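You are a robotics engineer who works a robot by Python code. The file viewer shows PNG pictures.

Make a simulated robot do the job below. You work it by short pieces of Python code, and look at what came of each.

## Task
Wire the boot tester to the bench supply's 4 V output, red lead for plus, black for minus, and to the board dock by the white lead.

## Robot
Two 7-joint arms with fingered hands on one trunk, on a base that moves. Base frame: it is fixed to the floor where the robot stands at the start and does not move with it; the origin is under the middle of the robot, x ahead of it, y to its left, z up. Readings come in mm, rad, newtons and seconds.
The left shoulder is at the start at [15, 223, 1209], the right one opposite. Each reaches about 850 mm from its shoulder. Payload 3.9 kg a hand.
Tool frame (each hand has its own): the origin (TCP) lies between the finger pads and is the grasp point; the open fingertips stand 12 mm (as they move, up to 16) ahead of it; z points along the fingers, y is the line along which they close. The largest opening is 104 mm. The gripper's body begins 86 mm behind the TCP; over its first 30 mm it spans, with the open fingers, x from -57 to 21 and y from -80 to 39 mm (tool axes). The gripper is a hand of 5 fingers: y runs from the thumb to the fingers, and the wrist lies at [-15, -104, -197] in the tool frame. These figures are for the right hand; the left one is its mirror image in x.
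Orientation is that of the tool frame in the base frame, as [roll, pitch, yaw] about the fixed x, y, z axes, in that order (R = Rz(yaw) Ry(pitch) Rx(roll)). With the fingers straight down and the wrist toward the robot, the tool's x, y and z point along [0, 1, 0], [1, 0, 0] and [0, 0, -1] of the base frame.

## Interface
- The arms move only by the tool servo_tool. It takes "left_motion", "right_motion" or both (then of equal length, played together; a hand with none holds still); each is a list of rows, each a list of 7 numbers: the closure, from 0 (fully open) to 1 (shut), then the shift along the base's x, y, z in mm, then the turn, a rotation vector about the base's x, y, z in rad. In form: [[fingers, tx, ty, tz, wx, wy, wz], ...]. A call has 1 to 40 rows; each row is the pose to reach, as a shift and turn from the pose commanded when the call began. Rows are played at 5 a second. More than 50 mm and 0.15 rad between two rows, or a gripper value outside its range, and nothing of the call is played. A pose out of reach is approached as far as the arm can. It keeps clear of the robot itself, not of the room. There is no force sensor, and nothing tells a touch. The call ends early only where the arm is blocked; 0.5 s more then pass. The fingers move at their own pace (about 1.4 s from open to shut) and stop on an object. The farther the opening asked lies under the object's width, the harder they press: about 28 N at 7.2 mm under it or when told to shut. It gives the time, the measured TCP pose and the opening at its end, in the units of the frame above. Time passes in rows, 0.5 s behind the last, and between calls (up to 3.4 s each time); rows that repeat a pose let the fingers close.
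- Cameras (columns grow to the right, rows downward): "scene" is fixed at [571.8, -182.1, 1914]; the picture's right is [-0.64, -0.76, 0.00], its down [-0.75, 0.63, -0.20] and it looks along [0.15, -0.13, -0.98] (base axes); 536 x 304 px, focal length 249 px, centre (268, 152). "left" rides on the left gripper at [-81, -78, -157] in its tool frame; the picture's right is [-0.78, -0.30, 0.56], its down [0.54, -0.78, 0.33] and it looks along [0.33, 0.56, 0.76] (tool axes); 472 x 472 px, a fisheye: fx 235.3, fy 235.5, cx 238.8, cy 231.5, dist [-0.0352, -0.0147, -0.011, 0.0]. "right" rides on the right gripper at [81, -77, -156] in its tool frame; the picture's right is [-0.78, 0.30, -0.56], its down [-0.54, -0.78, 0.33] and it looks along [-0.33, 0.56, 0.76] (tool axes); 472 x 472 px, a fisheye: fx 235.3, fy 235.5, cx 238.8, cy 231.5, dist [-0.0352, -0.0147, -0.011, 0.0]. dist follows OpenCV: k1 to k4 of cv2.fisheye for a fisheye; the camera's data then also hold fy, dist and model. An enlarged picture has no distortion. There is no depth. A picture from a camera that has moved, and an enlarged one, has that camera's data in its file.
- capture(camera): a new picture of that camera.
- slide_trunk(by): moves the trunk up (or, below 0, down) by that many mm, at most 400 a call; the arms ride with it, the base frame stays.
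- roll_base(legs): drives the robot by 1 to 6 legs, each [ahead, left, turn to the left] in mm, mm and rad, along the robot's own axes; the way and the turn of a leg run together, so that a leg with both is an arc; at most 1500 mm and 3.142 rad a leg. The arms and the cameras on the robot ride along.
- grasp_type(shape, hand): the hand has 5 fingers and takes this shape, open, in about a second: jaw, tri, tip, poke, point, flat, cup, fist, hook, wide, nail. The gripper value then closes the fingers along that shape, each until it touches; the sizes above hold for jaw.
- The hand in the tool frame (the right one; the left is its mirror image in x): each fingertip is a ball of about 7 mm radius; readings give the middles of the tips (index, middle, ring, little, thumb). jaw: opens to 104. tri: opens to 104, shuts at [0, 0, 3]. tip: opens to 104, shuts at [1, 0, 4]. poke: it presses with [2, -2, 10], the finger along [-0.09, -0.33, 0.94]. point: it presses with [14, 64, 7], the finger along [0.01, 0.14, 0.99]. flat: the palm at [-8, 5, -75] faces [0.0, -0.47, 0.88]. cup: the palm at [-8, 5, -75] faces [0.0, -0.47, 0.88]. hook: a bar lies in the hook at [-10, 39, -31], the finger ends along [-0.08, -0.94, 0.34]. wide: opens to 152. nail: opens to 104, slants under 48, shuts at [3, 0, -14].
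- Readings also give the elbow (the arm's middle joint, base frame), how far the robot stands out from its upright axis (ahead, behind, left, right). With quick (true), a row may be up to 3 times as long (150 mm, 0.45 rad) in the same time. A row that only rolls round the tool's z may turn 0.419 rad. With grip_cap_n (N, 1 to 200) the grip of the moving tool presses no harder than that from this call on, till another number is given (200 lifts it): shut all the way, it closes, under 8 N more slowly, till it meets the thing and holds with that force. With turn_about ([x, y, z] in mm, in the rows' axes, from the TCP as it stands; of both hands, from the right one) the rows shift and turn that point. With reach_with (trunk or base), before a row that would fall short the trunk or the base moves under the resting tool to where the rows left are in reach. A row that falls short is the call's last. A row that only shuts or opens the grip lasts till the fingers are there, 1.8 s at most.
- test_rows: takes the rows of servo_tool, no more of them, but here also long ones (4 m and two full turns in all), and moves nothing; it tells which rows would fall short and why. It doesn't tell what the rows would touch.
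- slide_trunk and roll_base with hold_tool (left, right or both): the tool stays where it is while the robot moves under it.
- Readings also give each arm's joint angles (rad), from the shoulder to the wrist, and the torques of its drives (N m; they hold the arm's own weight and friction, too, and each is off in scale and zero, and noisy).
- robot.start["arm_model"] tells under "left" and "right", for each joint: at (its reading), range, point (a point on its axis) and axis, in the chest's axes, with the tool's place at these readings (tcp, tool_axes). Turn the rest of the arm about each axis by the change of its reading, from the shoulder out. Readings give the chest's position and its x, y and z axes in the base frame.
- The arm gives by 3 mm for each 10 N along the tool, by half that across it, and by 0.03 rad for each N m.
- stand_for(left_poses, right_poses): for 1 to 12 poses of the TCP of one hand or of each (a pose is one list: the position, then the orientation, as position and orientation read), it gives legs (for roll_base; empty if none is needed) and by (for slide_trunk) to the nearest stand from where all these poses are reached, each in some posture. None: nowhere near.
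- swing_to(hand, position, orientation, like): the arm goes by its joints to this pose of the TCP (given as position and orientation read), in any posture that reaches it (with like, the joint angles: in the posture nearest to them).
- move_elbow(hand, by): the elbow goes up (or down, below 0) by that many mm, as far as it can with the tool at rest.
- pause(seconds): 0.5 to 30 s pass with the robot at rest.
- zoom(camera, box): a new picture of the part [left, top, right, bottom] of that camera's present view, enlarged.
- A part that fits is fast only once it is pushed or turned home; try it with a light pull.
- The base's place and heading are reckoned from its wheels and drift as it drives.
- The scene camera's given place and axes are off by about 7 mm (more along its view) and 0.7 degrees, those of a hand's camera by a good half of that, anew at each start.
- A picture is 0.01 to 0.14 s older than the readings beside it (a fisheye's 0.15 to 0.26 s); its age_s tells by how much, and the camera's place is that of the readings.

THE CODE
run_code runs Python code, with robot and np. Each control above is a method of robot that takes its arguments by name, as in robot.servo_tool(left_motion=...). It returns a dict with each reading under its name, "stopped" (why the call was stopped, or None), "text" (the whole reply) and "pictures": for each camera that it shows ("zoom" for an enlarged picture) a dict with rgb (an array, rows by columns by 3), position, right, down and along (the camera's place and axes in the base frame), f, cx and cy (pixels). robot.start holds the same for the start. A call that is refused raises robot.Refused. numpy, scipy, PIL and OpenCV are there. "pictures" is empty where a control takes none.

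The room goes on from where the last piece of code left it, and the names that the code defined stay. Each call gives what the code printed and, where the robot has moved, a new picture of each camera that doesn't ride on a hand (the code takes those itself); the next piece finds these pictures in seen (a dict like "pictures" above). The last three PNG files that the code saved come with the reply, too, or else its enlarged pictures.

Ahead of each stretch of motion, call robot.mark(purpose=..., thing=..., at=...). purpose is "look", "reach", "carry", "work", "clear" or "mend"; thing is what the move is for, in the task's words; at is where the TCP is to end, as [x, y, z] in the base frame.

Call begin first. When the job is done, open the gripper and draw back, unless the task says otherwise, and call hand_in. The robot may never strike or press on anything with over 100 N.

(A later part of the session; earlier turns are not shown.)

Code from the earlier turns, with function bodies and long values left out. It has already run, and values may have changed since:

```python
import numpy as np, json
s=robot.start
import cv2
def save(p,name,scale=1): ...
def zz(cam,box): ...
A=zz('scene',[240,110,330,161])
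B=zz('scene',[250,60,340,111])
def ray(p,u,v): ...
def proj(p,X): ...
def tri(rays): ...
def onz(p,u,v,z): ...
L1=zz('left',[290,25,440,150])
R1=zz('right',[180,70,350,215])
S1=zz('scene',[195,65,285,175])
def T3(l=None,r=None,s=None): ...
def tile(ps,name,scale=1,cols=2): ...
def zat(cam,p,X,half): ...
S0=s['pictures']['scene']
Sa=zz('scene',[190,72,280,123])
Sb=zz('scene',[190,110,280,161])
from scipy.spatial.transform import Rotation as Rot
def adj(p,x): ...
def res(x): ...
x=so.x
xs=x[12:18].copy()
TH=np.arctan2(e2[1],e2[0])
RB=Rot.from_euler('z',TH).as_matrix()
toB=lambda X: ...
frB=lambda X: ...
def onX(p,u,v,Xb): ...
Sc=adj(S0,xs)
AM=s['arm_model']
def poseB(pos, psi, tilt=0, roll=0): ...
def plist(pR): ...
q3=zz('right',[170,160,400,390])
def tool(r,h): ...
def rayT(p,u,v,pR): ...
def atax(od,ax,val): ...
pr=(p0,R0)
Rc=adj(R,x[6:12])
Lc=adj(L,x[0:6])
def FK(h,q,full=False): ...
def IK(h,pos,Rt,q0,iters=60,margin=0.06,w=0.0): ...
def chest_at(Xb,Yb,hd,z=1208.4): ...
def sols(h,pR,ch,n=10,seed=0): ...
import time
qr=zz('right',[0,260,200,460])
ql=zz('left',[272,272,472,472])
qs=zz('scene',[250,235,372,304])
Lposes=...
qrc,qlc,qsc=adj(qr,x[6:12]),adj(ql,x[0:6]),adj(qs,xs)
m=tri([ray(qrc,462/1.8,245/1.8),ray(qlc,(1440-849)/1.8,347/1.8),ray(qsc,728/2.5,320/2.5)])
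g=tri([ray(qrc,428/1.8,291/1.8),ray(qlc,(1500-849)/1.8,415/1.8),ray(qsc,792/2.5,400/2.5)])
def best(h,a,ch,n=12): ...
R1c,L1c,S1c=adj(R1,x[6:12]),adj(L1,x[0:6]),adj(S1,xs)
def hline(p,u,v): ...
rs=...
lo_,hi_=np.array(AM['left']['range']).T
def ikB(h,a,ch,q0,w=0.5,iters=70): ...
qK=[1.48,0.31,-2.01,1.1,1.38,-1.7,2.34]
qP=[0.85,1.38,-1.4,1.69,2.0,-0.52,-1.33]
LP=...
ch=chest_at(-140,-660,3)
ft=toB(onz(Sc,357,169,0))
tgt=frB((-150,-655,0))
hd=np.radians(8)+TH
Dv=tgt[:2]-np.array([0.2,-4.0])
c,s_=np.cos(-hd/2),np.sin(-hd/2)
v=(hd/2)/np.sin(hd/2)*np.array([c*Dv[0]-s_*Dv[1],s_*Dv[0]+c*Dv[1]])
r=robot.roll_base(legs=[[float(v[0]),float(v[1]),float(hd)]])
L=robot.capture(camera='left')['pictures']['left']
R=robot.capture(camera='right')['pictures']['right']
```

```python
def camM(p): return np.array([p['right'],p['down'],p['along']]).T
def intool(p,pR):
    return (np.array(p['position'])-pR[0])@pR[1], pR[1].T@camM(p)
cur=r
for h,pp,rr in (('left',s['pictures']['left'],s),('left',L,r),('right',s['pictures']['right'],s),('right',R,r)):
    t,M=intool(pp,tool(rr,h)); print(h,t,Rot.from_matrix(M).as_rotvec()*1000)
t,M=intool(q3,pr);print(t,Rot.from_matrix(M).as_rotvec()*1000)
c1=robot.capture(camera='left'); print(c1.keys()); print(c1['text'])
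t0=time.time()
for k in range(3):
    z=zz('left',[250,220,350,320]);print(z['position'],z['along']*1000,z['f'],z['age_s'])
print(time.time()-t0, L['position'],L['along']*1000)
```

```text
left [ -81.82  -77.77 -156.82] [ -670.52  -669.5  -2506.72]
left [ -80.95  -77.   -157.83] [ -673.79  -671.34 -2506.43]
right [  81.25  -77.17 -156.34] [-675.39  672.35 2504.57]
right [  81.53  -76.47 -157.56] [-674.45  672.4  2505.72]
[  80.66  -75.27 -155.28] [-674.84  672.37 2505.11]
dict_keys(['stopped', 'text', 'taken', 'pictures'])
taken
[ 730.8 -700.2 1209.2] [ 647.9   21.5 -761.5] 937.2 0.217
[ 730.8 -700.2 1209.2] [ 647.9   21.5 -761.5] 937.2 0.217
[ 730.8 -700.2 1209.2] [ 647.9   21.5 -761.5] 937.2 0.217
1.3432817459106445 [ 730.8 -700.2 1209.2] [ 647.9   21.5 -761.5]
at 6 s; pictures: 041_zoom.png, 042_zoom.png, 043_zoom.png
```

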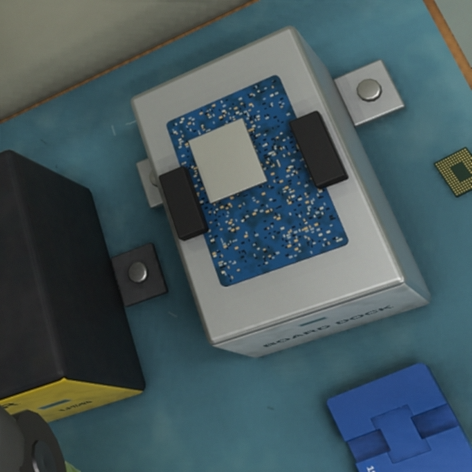

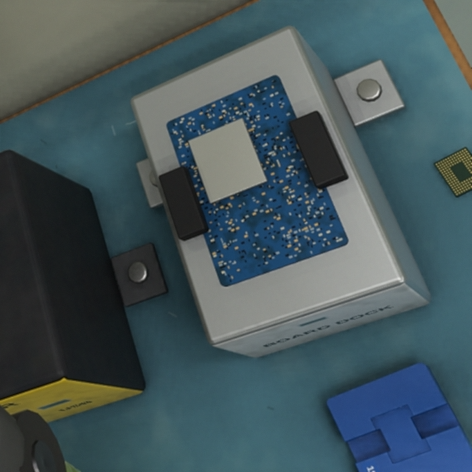

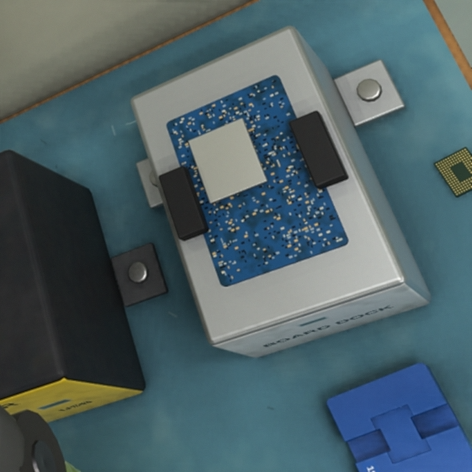

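```python
from scipy.sparse import lil_matrix
NOM={}
for h,prs in (('left',((s['pictures']['left'],s),(L,r))),('right',((s['pictures']['right'],s),(R,r)))):
    ts=[intool(p,tool(rr,h)) for p,rr in prs]
    NOM[h]=(np.array([-81 if h=='left' else 81,-77.3,-156.7]),Rot.from_matrix([t[1] for t in ts]).mean().as_matrix())
def toolB(rr,h):
    p,Rm=tool(rr,h); return toB(p),RB.T@Rm
MNT={'left':x[0:6].copy(),'right':x[6:12].copy(),'scene':xs.copy()}
ST=[]
class Station:
    def __init__(S,cam,rr,name=''):
        S.cam=cam;S.name=name;S.base=robot.capture(camera=cam)['pictures'][cam]
        S.t0=toB(S.base['position']);S.M0=RB.T@Rot.from_matrix(camM(S.base)).as_matrix()
        if cam!='scene':
            S.tool=toolB(rr,cam);S.tips=np.array(rr[cam+'_fingertips'])
            t1=S.tool[0]+S.tool[1]@NOM[cam][0];M1=S.tool[1]@NOM[cam][1]
            S.t0=(S.t0+t1)/2;S.M0=Rot.from_matrix([S.M0,M1]).mean().as_matrix()
        S.n=np.zeros(6);S.tiles=[];S.obs={}
    def pose(S,m=None,n=None):
        m=MNT[S.cam] if m is None else m; n=S.n if n is None else n; k=m+n
        return S.t0+S.M0@k[:3],S.M0@Rot.from_rotvec(k[3:]).as_matrix()
    def pic(S,p):
        t,M=S.pose();q=dict(p);q['position']=t;q['right'],q['down'],q['along']=M.T;return q
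    def c(S,X):
        t,M=S.pose();return (np.asarray(X,float)-t)@M
    def uv(S,X): return proj(S.pic(S.base),X)
    def inview(S,X):
        c=S.c(X)
        if S.cam=='scene':
            u=S.uv(X);return c[2]>0 and 5<u[0]<531 and 5<u[1]<299
        return np.arctan2(np.hypot(c[0],c[1]),c[2])<0.97
    def zoom(S,X,half=39,keep=True):
        u=S.uv(X);H,W=S.base['rgb'].shape[:2]
        if S.cam=='scene': half=max(half,45) if half==39 else half
        hx=half;hy=half*H/W
        x0=min(max(u[0]-hx,0),W-2*hx); y0=min(max(u[1]-hy,0),H-2*hy)
        z=zz(S.cam,[float(x0),float(y0),float(x0+2*hx),float(y0+2*hy)])
        if keep:S.tiles.append(z)
        return z
    def px(S,z,X):
        c=S.c(X);return np.stack([z['cx']+z['f']*c[...,0]/c[...,2],z['cy']+z['f']*c[...,1]/c[...,2]],-1)
    def tile(S,X):
        b=None;bm=-1e9
        for z in S.tiles:
            u=S.px(z,X);H,W=z['rgb'].shape[:2]
            m=min(u[0],W-u[0],u[1],H-u[1])/z['f']*np.linalg.norm(S.c(X))
            if m>bm:b,bm=z,m
        return b,bm
    def cover(S,Xs,need=14):
        for X in Xs:
            if S.inview(X) and S.tile(X)[1]<need: S.zoom(X)
    def rect(S,C,e1,e2,h1,h2,res,z=None):
        z=z or S.tile(C)[0]
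        a=np.arange(-round(h1/res),round(h1/res)+1)*res;b=np.arange(-round(h2/res),round(h2/res)+1)*res
        X=np.asarray(C,float)+a[None,:,None]*np.asarray(e1,float)+b[:,None,None]*np.asarray(e2,float)
        u=S.px(z,X).astype(np.float32)-0.5
        return cv2.remap(np.asarray(z['rgb']),u[...,0],u[...,1],cv2.INTER_LINEAR,borderMode=cv2.BORDER_CONSTANT)
    def ray(S,z,u,v): return ray(S.pic(z),u,v)
    def ortho(S,C,e1,e2,h1,h2,res):
        out=None
        for z in S.tiles:
            im=S.rect(C,e1,e2,h1,h2,res,z); 
            if out is None: out=im
            else:
                k=cv2.erode((im.sum(2)>0).astype(np.uint8),np.ones((3,3)))>0; out[k]=im[k]
        return out
SS=Station('scene',r,'scene0'); SS.tiles=[A,B,Sa,Sb]; ST.append(SS)
TOP=((0,-1,0),(-1,0,0)); FACE=((0,-1,0),(0,0,-1))
SL=Station('left',r,'L1'); SR=Station('right',r,'R1')
pts=[(400,-527,852),(362,-452,798),(380,-595,796),(294,-534,804),(245,-440,917),(185,-440,917),(245,-305,917),(185,-305,917),(339,-414,833),(344,-245,804),(250,-640,800),(230,-730,800)]
SL.cover(pts); SR.cover(pts); ST+= [SL,SR]
print(len(SL.tiles),len(SR.tiles))
def grid(im,C,e1,e2,res,step=20):
    im=im.copy();H,W=im.shape[:2]
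    for ax,e,N in ((0,e1,W),(1,e2,H)):
        k=int(np.argmax(np.abs(e)));sg=e[k]
        for v in np.arange(np.ceil((C[k]-N*res/2)/step)*step,C[k]+N*res/2,step):
            i=int(round((v-C[k])*sg/res+(N-1)/2))
            if ax==0: cv2.line(im,(i,0),(i,6),(255,255,0),1);cv2.putText(im,str(int(v)),(i-14,18),0,0.35,(255,255,0),1)
            else: cv2.line(im,(0,i),(6,i),(255,255,0),1);cv2.putText(im,str(int(v)),(8,i+4),0,0.35,(255,255,0),1)
    return im
C=(300,-440,796); tile([grid(S.ortho(C,*TOP,260,190,0.6),C,*TOP,0.6,40) for S in (SS,SL)],'a.png',1)
C=(190,-372,917); tile([grid(S.ortho(C,*TOP,110,85,0.3),C,*TOP,0.3) for S in (SS,SL)],'b.png',1)
C=(339,-432,836); C2=(111,-372,856); tile([grid(SS.rect(C,*FACE,140,45,0.2,B),C,*FACE,0.2),grid(SS.rect(C2,*FACE,140,65,0.2,A),C2,*FACE,0.2)],'c.png',1,cols=1)
```

```text
8 2
at 6 s; pictures: a.png, b.png, c.png
```

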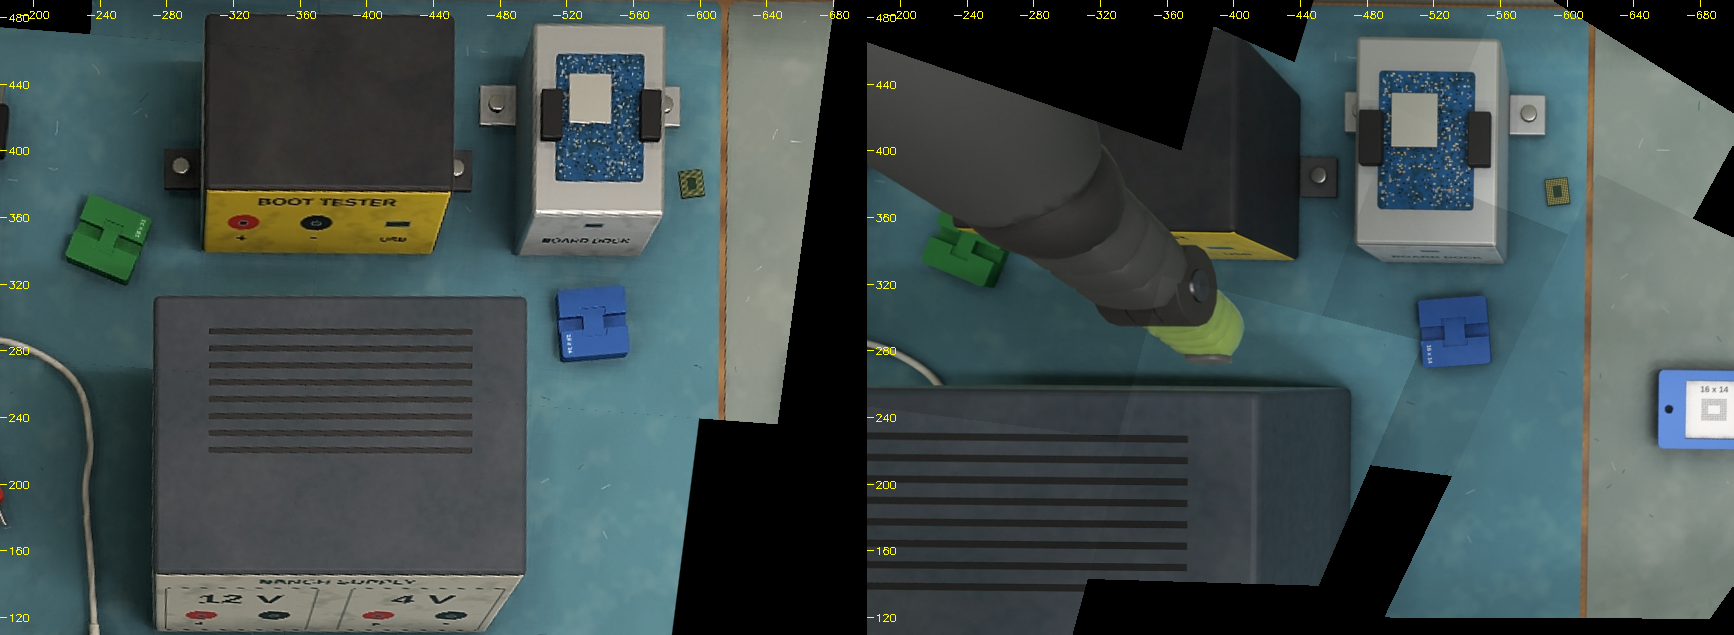

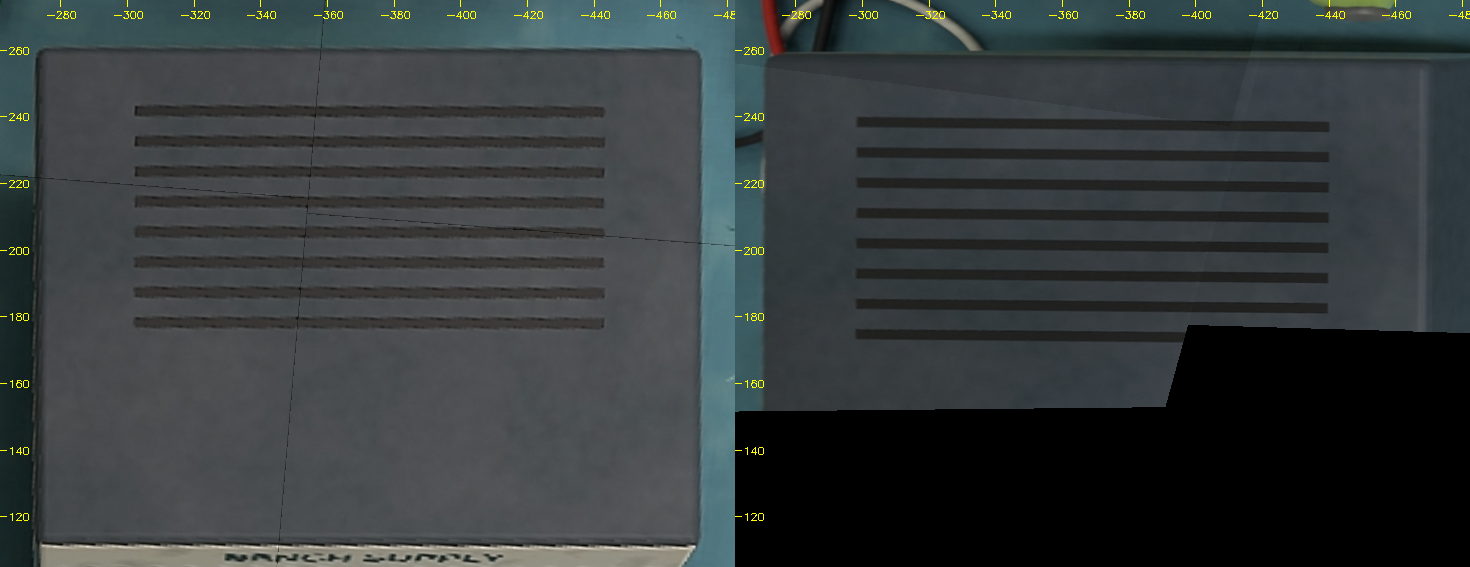

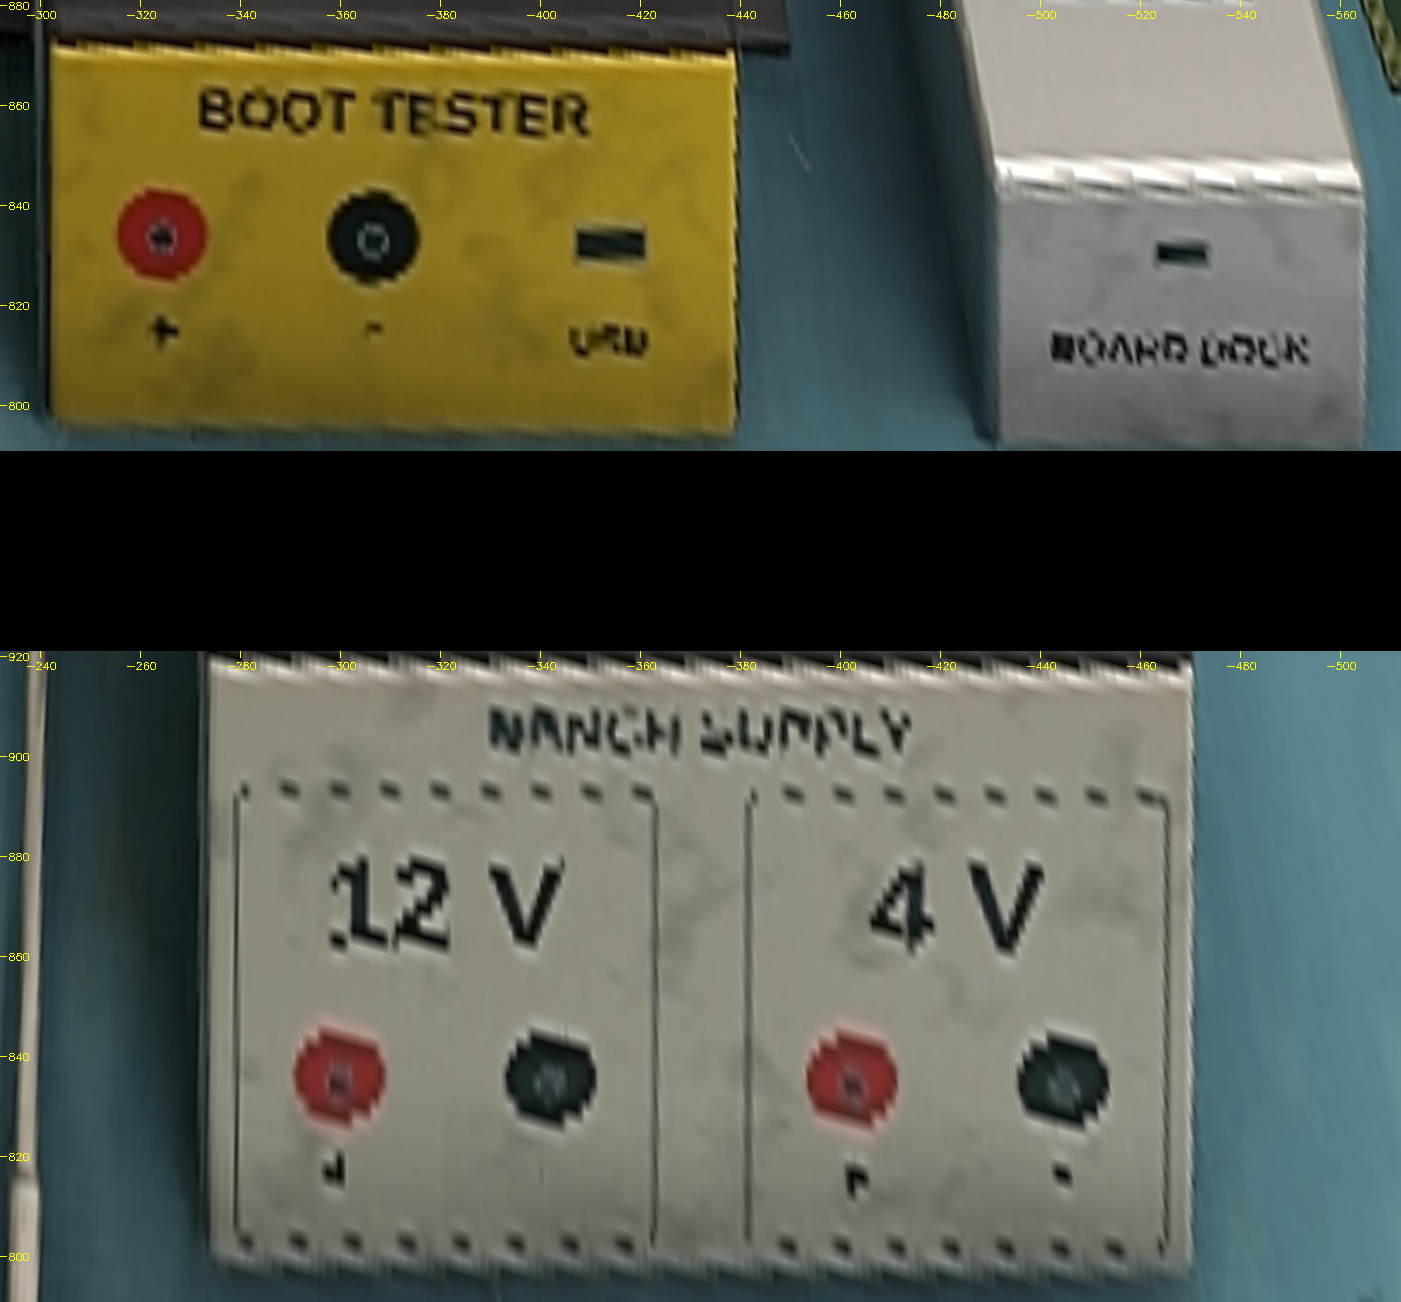

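```python
from scipy.spatial.transform import Slerp
from scipy.interpolate import PchipInterpolator
R00=np.array([[0,1,0],[1,0,0],[0,0,-1.]]).T
def Rz(d): return Rot.from_euler('z',d,degrees=True).as_matrix()
def ori(psi,tilt=0,roll=0): return Rz(psi)@R00@Rot.from_euler('x',roll,degrees=True).as_matrix()@Rot.from_euler('y',tilt,degrees=True).as_matrix()
def ang(Rm):
    y=Rm[:,1];psi=np.degrees(np.arctan2(y[1],y[0]));roll=-np.degrees(np.arcsin(y[2]))
    Q=ori(psi,0,roll).T@Rm; return np.array([psi,np.degrees(np.arctan2(Q[0,2],Q[2,2])),roll])
cur=r
CMD={h:toolB(cur,h) for h in('left','right')}; GR={'left':0.0,'right':0.0}
def st7(h): return np.r_[CMD[h][0],ang(CMD[h][1]),GR[h]]
def path(h,wps,vmm=40,vrad=0.13,n=None,ease=True):
    # wps: [X,Y,Z,psi,tilt,roll,grip] in the bench frame; smooth curve through them
    W=np.array([st7(h)]+[list(w) for w in wps],float)
    cost=lambda d:np.maximum(np.maximum(np.linalg.norm(d[:,:3],axis=1)/vmm,np.radians(np.linalg.norm(d[:,3:6],axis=1))/vrad),np.abs(d[:,6])/0.14)
    t=np.r_[0,np.cumsum(cost(np.diff(W,axis=0))+1e-6)]
    f=PchipInterpolator(t,W,axis=0); tt=np.linspace(0,t[-1],600);Q=f(tt)
    sl=np.r_[0,np.cumsum(cost(np.diff(Q,axis=0))+1e-9)]
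    N=n or max(1,int(np.ceil(sl[-1]))+(2 if ease and sl[-1]>2 else 0))
    if ease and N>4:
        w=np.ones(N);w[0]=0.45;w[1]=0.85;w[-1]=0.3;w[-2]=0.7
    else: w=np.ones(N)
    u=np.cumsum(w)/w.sum()*sl[-1]
    return f(np.interp(u,sl,tt))
def rows(h,Q):
    p0,Rm0=CMD[h];out=[]
    for q in Q:
        out.append([float(np.clip(q[6],0,1))]+[float(v) for v in RB@(q[:3]-p0)]+[float(v) for v in RB@Rot.from_matrix(ori(*q[3:6])@Rm0.T).as_rotvec()])
    return out
def chestB(rr): return toB(rr['chest position']),RB.T@np.array(rr['chest axes']).T
def handpts(h,op):
    o=op/2+7;k=max(0,(op-12)/92)
    P_=[(0,o,3,7),(0,-o,2,7),(-5,38+8*k,-35,9),(-2,(o+38)/2+4,-16,8),(-8,25,-75,12),(0,-o-14*(1-k),-25,9),(-3,-35-10*k,-55,12),(-5,-35,-85,20),(12,40,-30,9),(10,18,-26,8),(30,33,-35,9),(28,12,-33,8),(48,25,-44,8),(48,12,-78,10),(15,0,-95,25),(40,-20,-105,18),(-5,-20,-105,18),(15,-70,-155,38),(15,-104,-197,48),(-86,-85,-167,24),(-40,-90,-175,12)]
    P_=np.array(P_,float)
    if h=='right':P_[:,0]*=-1
    return P_
HN='itip ttip iPIP iDIP iMCP tIP tMCP tbase mPIP mDIP rPIP rDIP lPIP lMCP palm palm2 palm3 flange wrist cam stick'.split()
BOX={'table':((0,-2400,700),(495,0,796)),'supply':((110,-471,796),(259,-271,917)),'tester':((337,-439,796),(436,-299,873)),'dock':((335,-563,796),(432,-488,856)),'back':((497,-3000,0),(600,100,2500)),'lwall':((-2000,8,0),(600,100,2500)),'poster':((230,-1700,796),(497,-1050,1150))}
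def sdist(Pp,b):
    lo,hi=np.array(b[0]),np.array(b[1]);d=np.maximum(lo-Pp,Pp-hi)
    return np.linalg.norm(np.maximum(d,0),axis=-1)+np.minimum(d.max(-1),0)
def body(h,q7,qj,ch):
    Hp=handpts(h,104*(1-q7[6]));Pp=q7[:3]+Hp[:,:3]@ori(*q7[3:6]).T;rad=list(Hp[:,3]);nm=list(HN)
    if qj is not None:
        pts=ch[0]+FK(h,qj,True)[2]@ch[1].T
        ex=[pts[3]+(pts[5]-pts[3])*t for t in(0,.25,.5,.75)]+[pts[1]+(pts[3]-pts[1])*t for t in(.5,.75)]
        Pp=np.vstack([Pp,ex]);rad+=[62,55,50,48,58,58];nm+=['elbow','fa1','fa2','fa3','ua1','ua2']
    return Pp,np.array(rad),nm
def check(h,Q,w=0.15,verbose=True):
    ch=chestB(cur);qj=np.array(cur[h+'_joint angles']);worst={};emax=0
    for i,q in enumerate(Q):
        qj,e=IK(h,(q[:3]-ch[0])@ch[1],ch[1].T@ori(*q[3:6]),qj,iters=16,w=w,margin=0.03);emax=max(emax,e)
        Pp,rad,nm=body(h,q,qj,ch)
        for bn,b in BOX.items():
            d=sdist(Pp,b)-rad;k=d.argmin()
            if d[k]<worst.get(bn,(1e9,))[0]:worst[bn]=(round(float(d[k])),nm[k],i)
    if verbose:print(h,len(Q),'rows ikerr',round(emax,1),'q',qj,'elbow',Pp[len(HN)].round(),{k:v for k,v in worst.items() if v[0]<60})
    return qj
def report(rr):
    for h in('left','right'):
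        p,Rm=toolB(rr,h);print(h,'at',p,'ang',ang(Rm),'err',p-CMD[h][0],'open',rr[h+'_opening'],'q',np.array(rr[h+'_joint angles']),'elb',toB(rr[h+'_elbow']).round())
    print('t',rr['t'],'stopped',rr['stopped'],'chest',toB(rr['chest position']),'tipsL',np.array(rr['left_fingertips'])[[0,4]].tolist())
def go(left=None,right=None,**kw):
    global cur
    a={}
    if left is not None:a['left_motion']=rows('left',left)
    if right is not None:a['right_motion']=rows('right',right)
    cur=robot.servo_tool(**a,**kw)
    for h,Q in(('left',left),('right',right)):
        if Q is not None:
            CMD[h]=(np.array(Q[-1][:3]),ori(*Q[-1][3:6]));GR[h]=float(Q[-1][6])
    report(cur)
    odd=[l for l in cur['text'].split('\n') if l.split(':')[0] not in cur]
    if odd: print(odd)
    return cur
def test(left=None,right=None):
    a={}
    if left is not None:a['left_motion']=rows('left',left)
    if right is not None:a['right_motion']=rows('right',right)
    print(robot.test_rows(**a)['text'])
def mark(p,t,X): robot.mark(purpose=p,thing=t,at=[float(v) for v in frB(X[:3])])
print(st7('left'),st7('right'))
print('poster',toB(onz(Sc,437,91,796)),toB(onz(Sc,470,26,1100)))
QL=path('left',[(345,-330,1000,55,-8,0,0.5),(385,-180,900,88,-12,0,0.74)],n=18)
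QR=path('right',[(290,-710,850,72,0,-25,0.9)],n=18)
print('cam R',QR[-1][:3]+ori(*QR[-1][3:6])@NOM['right'][0],ori(*QR[-1][3:6])@NOM['right'][1][:,2])
check('left',QL);check('right',QR);test(QL,QR)
```

```text
[ 328.29 -510.66 1051.5     6.93    0.23    0.15    0.  ] [ 239.28 -908.39  992.1     6.87    0.17    0.15    0.  ]
poster [  301.58 -1125.91   796.  ] [  420.75 -1072.09  1100.  ]
cam R [ 170.85 -814.58  959.35] [ 0.57  0.68 -0.45]
left 18 rows ikerr 0.0 q [ 1.29  0.77 -1.45  1.29  0.72 -1.52  2.08] elbow [  44. -183. 1137.] {'back': (42, 'cam', 17)}
right 18 rows ikerr 158.6 q [-1.12  2.54  0.3   1.82 -1.59 -0.65  2.97] elbow [  161. -1016.  1305.] {'table': (40, 'ttip', 17), 'poster': (40, 'fa2', 12)}
right hand would fall short: row 15, 16, 17, 18 (row 15: joint 1, 2 at its end (1 is at the shoulder); short by 7.0 mm and 0.035 rad; another posture of the arm reaches the last pose; with reach_with the robot looks for a place from which the rows are in reach)
left fingertips at the last pose, as now bent (base frame): [[1115.0, -387.0, 899.0], [1062.0, -423.0, 945.0], [1046.0, -415.0, 950.0], [1036.0, -409.0, 954.0], [1042.0, -480.0, 899.0]]
right fingertips at the last pose, as now bent (base frame): [[732.0, -770.0, 875.0], [675.0, -822.0, 893.0], [679.0, -839.0, 899.0], [682.0, -851.0, 903.0], [645.0, -833.0, 825.0]]
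at 6 s; pictures: scene
```

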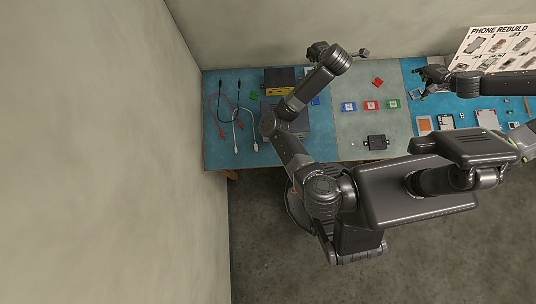

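```python
def jsols(h,q7,n=20):
    return sols(h,(frB(q7[:3]),RB@ori(*q7[3:6])),(np.array(cur['chest position']),np.array(cur['chest axes']).T),n=n)
def jcheck(h,q1,g=None):
    ch=chestB(cur);q0=np.array(cur[h+'_joint angles']);worst={};tr=[]
    for t in np.linspace(0,1,25):
        qj=q0+(np.array(q1)-q0)*t;p,Rm=FK(h,qj);p=ch[0]+ch[1]@p;Rm=ch[1]@Rm;tr.append(p)
        Pp,rad,nm=body(h,np.r_[p,ang(Rm),GR[h] if g is None else g],qj,ch)
        for bn,b in BOX.items():
            d=sdist(Pp,b)-rad;k=d.argmin()
            if d[k]<worst.get(bn,(1e9,))[0]:worst[bn]=(round(float(d[k])),nm[k],round(t,2))
    tr=np.array(tr);print('  len',np.linalg.norm(np.diff(tr,axis=0),axis=1).sum().round(),'mid',tr[[6,12,18]].round().tolist(),{k:v for k,v in worst.items() if v[0]<70})
print(cur['right_joint angles'])
for q,el,m in jsols('right',[285,-730,920,72,0,-25]): print(q,el.round(),round(m,2)); jcheck('right',q)
print()
for q,el,m in jsols('right',[290,-710,850,72,0,-25]): print(q,el.round(),round(m,2))
```

```text
[-0.311, 2.309, -0.087, 2.421, 0.716, -0.55, 1.73]
[ 1.5   1.09 -1.97  1.93 -0.54  0.22  1.78] [   84. -1126.  1185.] 0.58
  len 339.0 mid [[277.0, -964.0, 1011.0], [297.0, -927.0, 982.0], [301.0, -815.0, 952.0]] {'poster': (0, 'palm2', np.float64(0.33))}
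[ 0.9   1.1  -1.22  1.93 -1.25  0.46  2.33] [   51. -1131.  1108.] 0.58
  len 293.0 mid [[290.0, -920.0, 1029.0], [302.0, -892.0, 1020.0], [295.0, -816.0, 976.0]] {'poster': (14, 'wrist', np.float64(0.67))}
[ 0.26  0.59 -0.2   1.93 -1.75  1.15  2.4 ] [   -8. -1032.   947.] 0.58
  len 319.0 mid [[281.0, -835.0, 1057.0], [267.0, -804.0, 1068.0], [263.0, -776.0, 1004.0]] {'poster': (21, 'wrist', np.float64(0.62))}
[ 1.82  0.97 -2.4   1.93 -2.55 -0.23 -2.38] [  110. -1104.  1238.] 0.16
  len 626.0 mid [[313.0, -1035.0, 1039.0], [357.0, -965.0, 1063.0], [309.0, -762.0, 1036.0]] {'poster': (-49, 'ttip', np.float64(0.29))}
[ 0.44  0.9  -0.58  1.93  1.6  -0.8  -0.71] [   16. -1101.  1020.] 0.59
  len 321.0 mid [[257.0, -953.0, 980.0], [264.0, -941.0, 941.0], [276.0, -862.0, 910.0]] {'poster': (17, 'wrist', np.float64(0.62))}

[ 1.3   0.96 -1.93  1.78 -0.12  0.18  1.27] [  107. -1099.  1144.] 0.64
[ 0.8   0.97 -1.27  1.78 -1.2   0.38  2.15] [   62. -1106.  1071.] 0.73
[ 0.21  0.49 -0.26  1.78 -1.8   1.07  2.23] [  -22. -1005.   926.] 0.73
[ 1.47  0.91 -2.17  1.78 -2.53 -0.21 -2.53] [  126. -1087.  1173.] 0.34
[ 0.41  0.8  -0.69  1.78  1.59 -0.7  -0.87] [   17. -1078.   995.] 0.73
at 6 s; pictures: none, as the robot has not moved
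```

```python
BOX['poster']=((330,-1700,796),(497,-1080,1150))
def swing(h,q7,like):
    global cur
    pl=plist((frB(q7[:3]),RB@ori(*q7[3:6])))
    cur=robot.swing_to(hand=h,position=pl[:3],orientation=pl[3:],like=[float(v) for v in like])
    CMD[h]=(np.array(q7[:3],float),ori(*q7[3:6]));report(cur)
mark('look','boot tester sockets',(290,-710,850))
swing('right',[288,-722,895,72,0,-25],[0.5,0.85,-0.6,1.9,-1.6,0.9,2.35])
QL=path('left',[(345,-330,1000,55,-8,0,0.5),(385,-180,900,88,-12,0,0.74)],n=18)
QR=path('right',[(290,-710,850,72,0,-25,0.9)],n=18)
check('left',QL);check('right',QR);test(QL,QR)
```

```text
Traceback (most recent call last):
  File "code19", line 9, in <module>
    swing('right',[288,-722,895,72,0,-25],[0.5,0.85,-0.6,1.9,-1.6,0.9,2.35])
    ~~~~~^^^^^^^^^^^^^^^^^^^^^^^^^^^^^^^^^^^^^^^^^^^^^^^^^^^^^^^^^^^^^^^^^^^
  File "code19", line 6, in swing
    cur=robot.swing_to(hand=h,position=pl[:3],orientation=pl[3:],like=[float(v) for v in like])
Refused: it found no way there; nothing moved
at 6 s; pictures: scene
```

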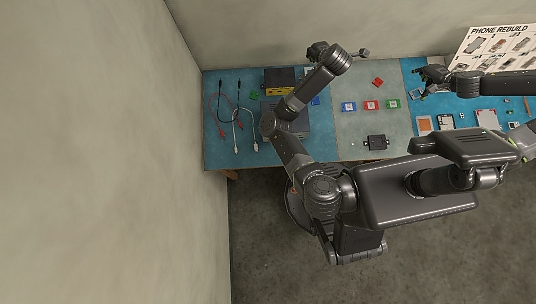

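```python
mark('reach','black lead',(400,-177,803))
QL=path('left',[(345,-330,1000,55,-8,0,0.5),(385,-180,900,88,-12,0,0.74)],n=18)
go(left=QL)
SL2=Station('left',cur,'L2'); ST.append(SL2)
save(SL2.base,'a.png',2)
```

```text
left at [ 383.73 -178.5   901.  ] ang [ 87.72 -12.09  -0.03] err [-1.27  1.5   1.  ] open 25.9 q [ 0.93  0.63 -0.78  1.3   0.29 -1.68  1.78] elb [  32. -216. 1052.]
right at [ 238.18 -906.22  993.5 ] ang [6.87 0.06 0.15] err [-1.1   2.17  1.4 ] open 103.9 q [-0.31  2.31 -0.08  2.42  0.71 -0.55  1.73] elb [    3. -1097.  1409.]
t 10.4 stopped None chest [-180.75 -648.79 1209.1 ] tipsL [[-0.2, 21.0, 4.2], [-0.4, -21.2, 2.5]]
at 10 s; pictures: scene, a.png
```

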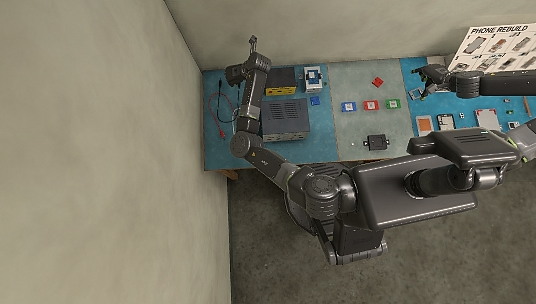

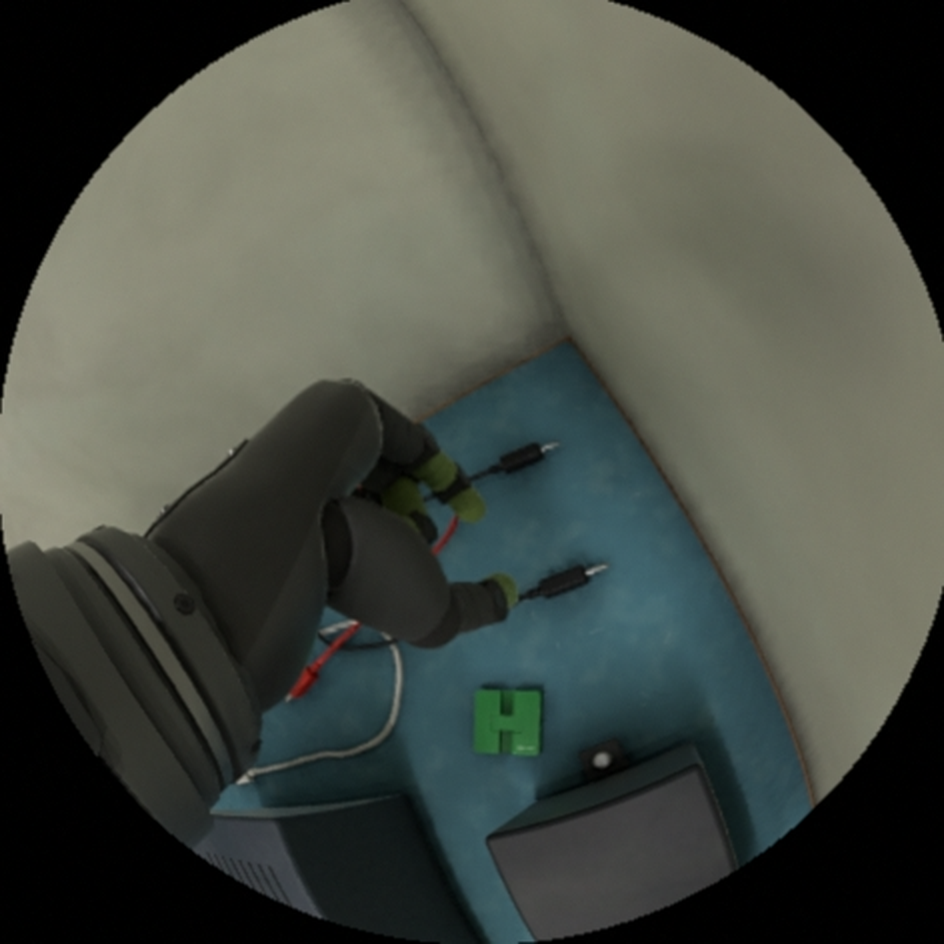

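```python
mark('look','boot tester sockets',(290,-710,850))
done=False
for tg in ([288,-722,895,72,0,-25],[280,-730,930,72,0,-25]):
    for like in ([0.5,0.85,-0.6,1.9,-1.6,0.9,2.35],[0.44,0.9,-0.58,1.93,1.6,-0.8,-0.71],[0.9,1.1,-1.22,1.93,-1.25,0.46,2.33]):
        try:
            swing('right',tg,like);done=True;print(tg,like);break
        except robot.Refused as e: print('refused',e)
    if done:break
```

```text
refused it found no way there; nothing moved
refused it found no way there; nothing moved
left at [ 383.71 -178.64  901.2 ] ang [ 87.72 -12.09  -0.03] err [-1.29  1.36  1.2 ] open 25.9 q [ 0.93  0.64 -0.77  1.3   0.29 -1.68  1.78] elb [  30. -212. 1053.]
right at [ 288.91 -721.96  893.8 ] ang [ 72.24  -0.25 -24.96] err [ 0.91  0.04 -1.2 ] open 103.9 q [ 0.86  1.05 -1.23  1.88 -1.26  0.44  2.29] elb [   58. -1120.  1094.]
t 13.6 stopped None chest [-180.84 -647.99 1208.4 ] tipsL [[-0.2, 21.0, 4.2], [-0.4, -21.2, 2.5]]
[288, -722, 895, 72, 0, -25] [0.9, 1.1, -1.22, 1.93, -1.25, 0.46, 2.33]
at 14 s; pictures: scene
```

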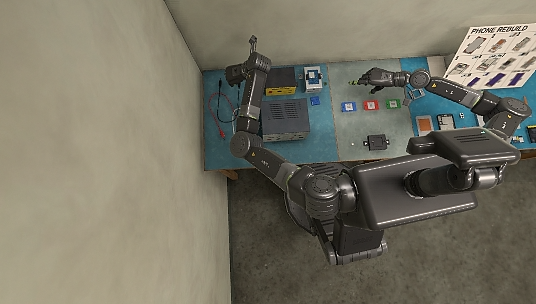

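```python
SR2=Station('right',cur,'R2'); ST.append(SR2)
SR2.cover([(339,-367,833),(339,-324,833),(339,-414,833),(337,-527,830),(400,-527,852),(380,-595,796),(294,-534,804),(245,-440,917),(178,-440,917),(245,-305,917),(178,-305,917),(385,-180,930),(425,-578,798),(250,-680,800)])
SL2.cover([(410,-177,801),(418,-86,801),(344,-245,804),(388,-288,798),(440,-230,796),(339,-302,873),(436,-302,873),(240,-303,917),(201,-172,803),(490,0,796)])
save(SR2.base,'a.png',2)
z1=SR2.zoom((339,-385,845),45);z2=SR2.zoom((380,-190,950),45);tile([z1,z2],'b.png',1.9)
tile([grid(SL2.ortho((370,-190,796),*TOP,150,130,0.35),(370,-190,796),*TOP,0.35),grid(SS.ortho((370,-190,796),*TOP,150,130,0.35),(370,-190,796),*TOP,0.35)],'c.png',1)
```

```text
at 14 s; pictures: a.png, b.png, c.png
```

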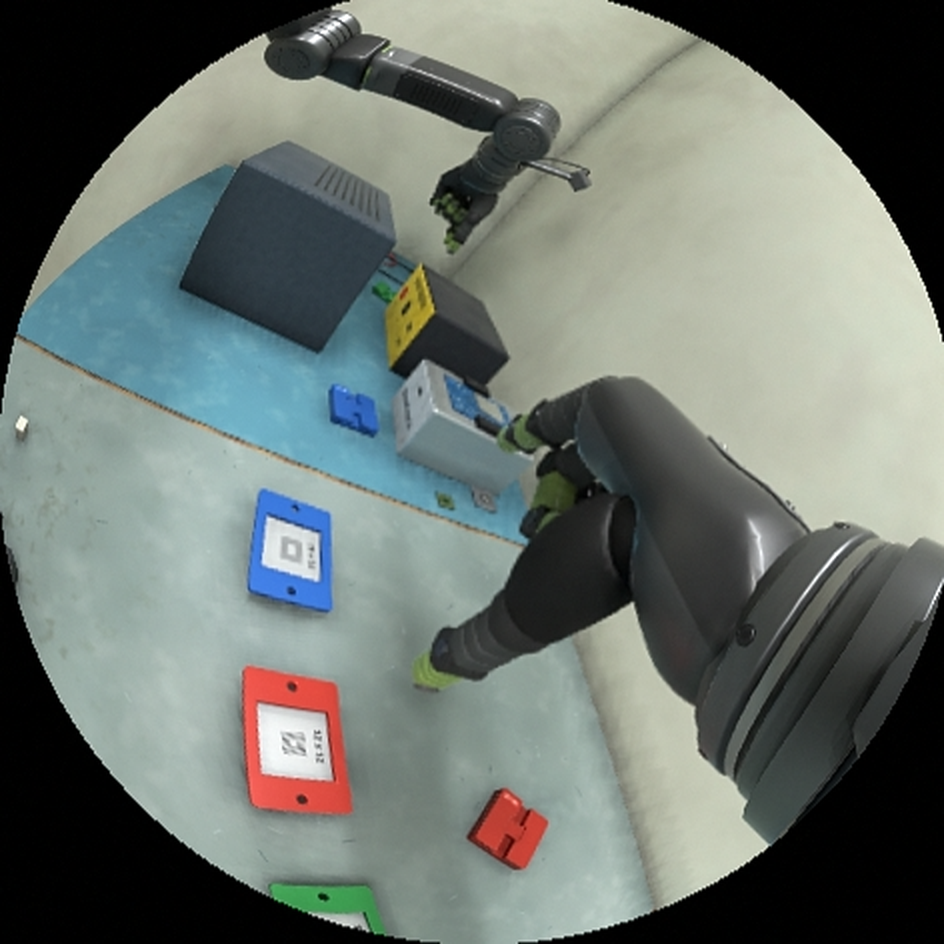

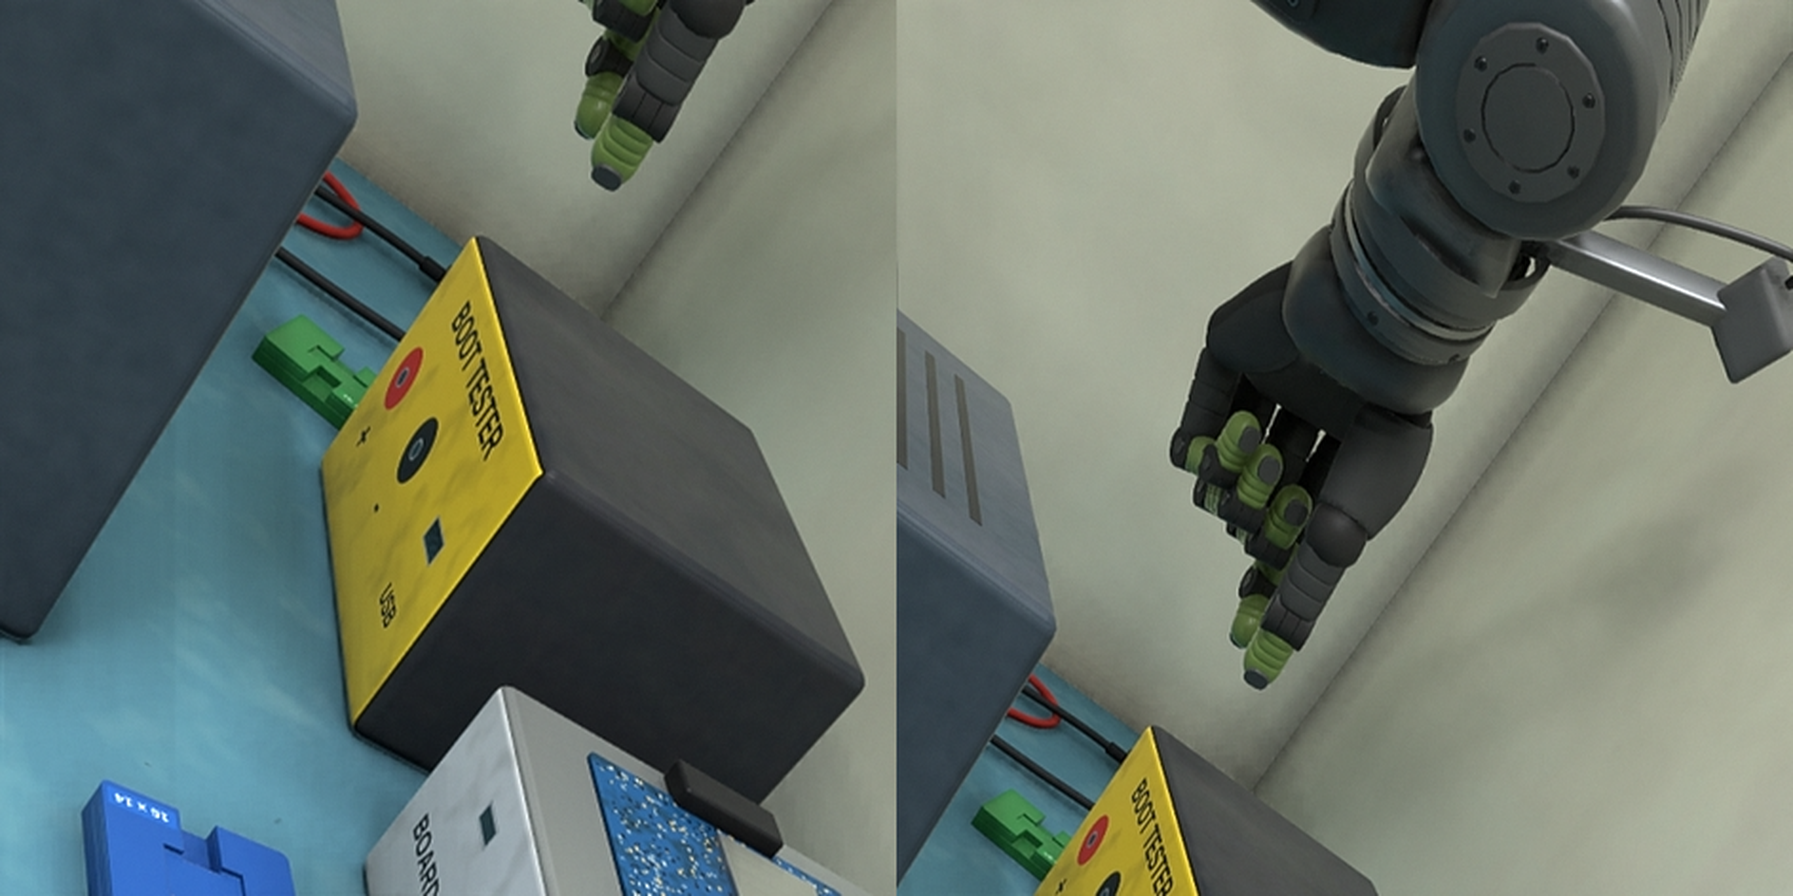

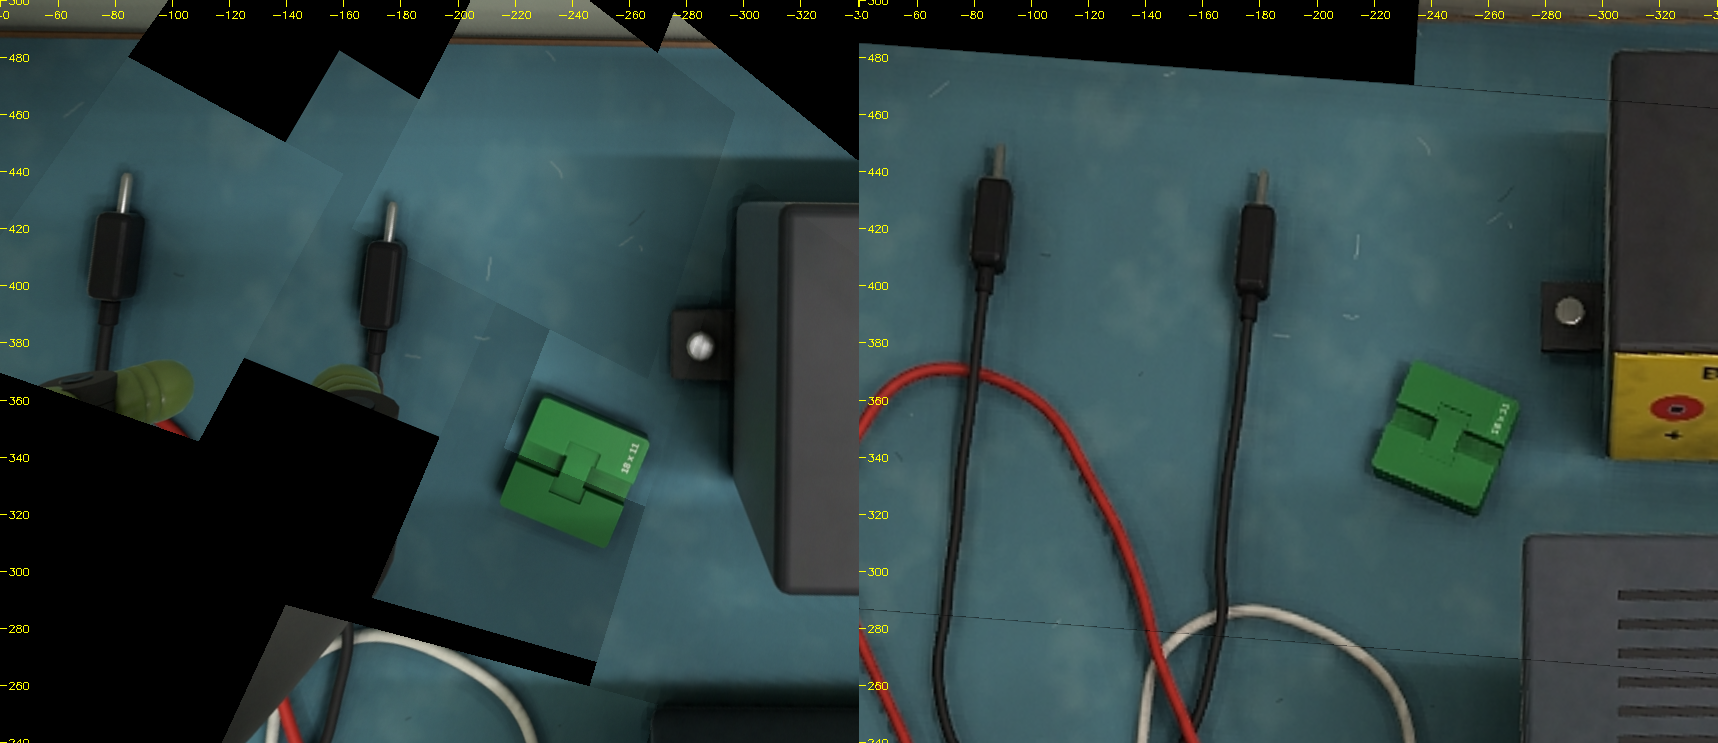

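```python
LM={}
def addlm(n,X,pl,half,ref,grp=None):
    X=np.array(X,float);z,m=ref.tile(X)
    LM[n]=dict(X=X,pl=pl,half=half,ref=ref,grp=grp)
    ref.obs[n]=(z,ref.px(z,X),1.0)
def gray(im): 
    g=im.astype(np.float32); g=g-cv2.GaussianBlur(g,(0,0),25); return cv2.GaussianBlur(g,(0,0),1.2)
def onplane(od,X,nrm): o,d=od; return o+d*((X-o)@nrm)/(d@nrm)
def match(S,n,search=4,thr=0.65,res=0.2):
    l=LM[n];X=l['X'];e1,e2=map(np.array,l['pl']);nrm=np.cross(e2,e1);h=l['half']
    if S is l['ref'] or not S.inview(X) or not S.tiles:return
    t,_=S.pose();v=(t-X)/np.linalg.norm(t-X)
    if v@nrm<0.12:return
    z,m=S.tile(X)
    if m<h*0.6:return
    rz,ru,_=l['ref'].obs[n];Xr=onplane(l['ref'].ray(rz,*ru),X,nrm)
    mg=15
    T=gray(l['ref'].rect(Xr,e1,e2,h+search,h+search,res,rz));k=round((h+search)/res)-round(h/res);T=T[k:-k,k:-k]
    I=gray(S.rect(X,e1,e2,h+search,h+search,res,z))
    c=cv2.matchTemplate(I,T,cv2.TM_CCOEFF_NORMED);j,i=np.unravel_index(c.argmax(),c.shape);sc=c[j,i]
    if sc<thr or not(0<i<c.shape[1]-1 and 0<j<c.shape[0]-1):S.obs.pop(n,None);return (n,'x',round(float(sc),2))
    di=(c[j,i-1]-c[j,i+1])/(2*(c[j,i-1]-2*sc+c[j,i+1]));dj=(c[j-1,i]-c[j+1,i])/(2*(c[j-1,i]-2*sc+c[j+1,i]))
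    a,b=(i+di-k)*res,(j+dj-k)*res
    S.obs[n]=(z,S.px(z,X+a*e1+b*e2),1.0);return (n,round(float(a),1),round(float(b),1),round(float(sc),2))
def matchall(S,search=4,thr=0.65,show=True):
    o=[match(S,n,search,thr) for n in LM];o=[t for t in o if t]
    if show:print(S.name,o)
for n,X,pl,h,g in [('v1',(241.5,-302.5,917),TOP,9,'stop'),('v2',(241.5,-443,917),TOP,9,'stop'),('v3',(178,-302.5,917),TOP,9,'stop'),('v4',(178,-443,917),TOP,9,'stop'),
  ('tscrL',(388.3,-288.1,801),TOP,6,None),('dscrL',(426.3,-476.9,801),TOP,6,None),('chip',(379.8,-594.8,796.5),TOP,11,None),
  ('scA',(413.8,-214.5,796),TOP,8,'tab'),('scB',(389,-212,796),TOP,8,'tab'),('scC',(428,-234.8,796),TOP,7,'tab'),('scD',(469,-67.9,796),TOP,7,'tab'),('scE',(422,-262,796),TOP,10,'tab'),
  ('green',(344,-245,804),TOP,14,None),('blue',(294.5,-534,804),TOP,14,None),('pcb1',(366,-515,851),TOP,9,'pcb'),('pcb2',(366,-540,851),TOP,9,'pcb'),
  ('t+',(339,-324.3,834),FACE,13,'tf'),('t-',(339,-366.6,833.6),FACE,13,'tf'),('tu',(339,-414,832.2),FACE,11,'tf'),('tB',(339,-344,858.5),FACE,10,'tf'),('tR',(339,-399,858),FACE,10,'tf'),
  ('du',(339,-528.3,830.6),FACE,8,'df'),('dB',(339,-512,811.5),FACE,10,'df'),('dK',(339,-545,811),FACE,10,'df'),
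  ('12+',(111,-299.8,835.7),FACE,13,'sf'),('12-',(111,-342.1,835.6),FACE,13,'sf'),('4+',(111,-402.3,835.2),FACE,13,'sf'),('4-',(111,-444.6,835),FACE,13,'sf'),('4V',(111,-424,869),FACE,16,'sf'),('12V',(111,-320,870),FACE,16,'sf')]:
    addlm(n,X,pl,h,SS,g)
for S in (SL,SR,SL2,SR2): matchall(S,14,0.55)
```

```text
L1 [('v1', -3.8, 3.4, 0.96), ('v2', -3.1, 4.4, 0.98), ('v3', -4.0, 3.6, 0.97), ('tscrL', 'x', 0.45), ('dscrL', 'x', 0.37), ('chip', -0.7, 4.6, 0.79), ('scA', 'x', 0.18), ('scB', 'x', 0.2), ('scC', 'x', 0.31), ('scD', 'x', 0.21), ('scE', 'x', 0.21), ('green', 'x', 0.42), ('blue', -0.6, 3.3, 0.82), ('pcb1', -0.0, 4.0, 0.9), ('pcb2', -0.1, 4.2, 0.9), ('t+', 'x', 0.21), ('t-', 'x', 0.25), ('tu', 'x', 0.38), ('tB', 'x', 0.17), ('du', -6.3, 12.9, 0.71), ('dB', 4.6, -6.6, 0.6), ('dK', 'x', 0.48)]
R1 [('dscrL', 'x', 0.35), ('chip', 3.1, 3.7, 0.77), ('pcb2', 3.9, 3.4, 0.82), ('du', -9.0, 4.0, 0.97), ('dB', -8.0, 4.3, 0.8), ('dK', -8.2, 4.7, 0.82)]
L2 [('tscrL', -4.2, 8.4, 0.71), ('scA', -3.4, 7.7, 0.89), ('scB', 'x', 0.22), ('scC', -3.3, 7.8, 0.85), ('scD', -2.3, 7.2, 0.67), ('scE', -3.5, 8.2, 0.84), ('green', -4.1, 7.2, 0.57)]
R2 [('v1', 'x', 0.66), ('v2', 'x', 0.33), ('v3', -3.9, 8.3, 0.67), ('v4', 'x', 0.27), ('tscrL', 'x', 0.27), ('dscrL', 'x', 0.23), ('chip', -9.2, 7.7, 0.64), ('scA', 'x', 0.14), ('scB', 'x', 0.28), ('scC', 'x', 0.45), ('scD', 'x', 0.26), ('scE', 'x', 0.22), ('green', 'x', 0.36), ('blue', 'x', 0.36), ('pcb1', -9.3, 7.6, 0.82), ('pcb2', -9.5, 7.6, 0.84), ('t+', 6.2, 6.4, 0.73), ('t-', 'x', 0.41), ('tu', 'x', 0.19), ('tB', 'x', 0.53), ('tR', 'x', 0.41), ('du', 'x', 0.39), ('dB', -0.6, 5.9, 0.65), ('dK', 'x', 0.18)]
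at 14 s; pictures: none, as the robot has not moved
```

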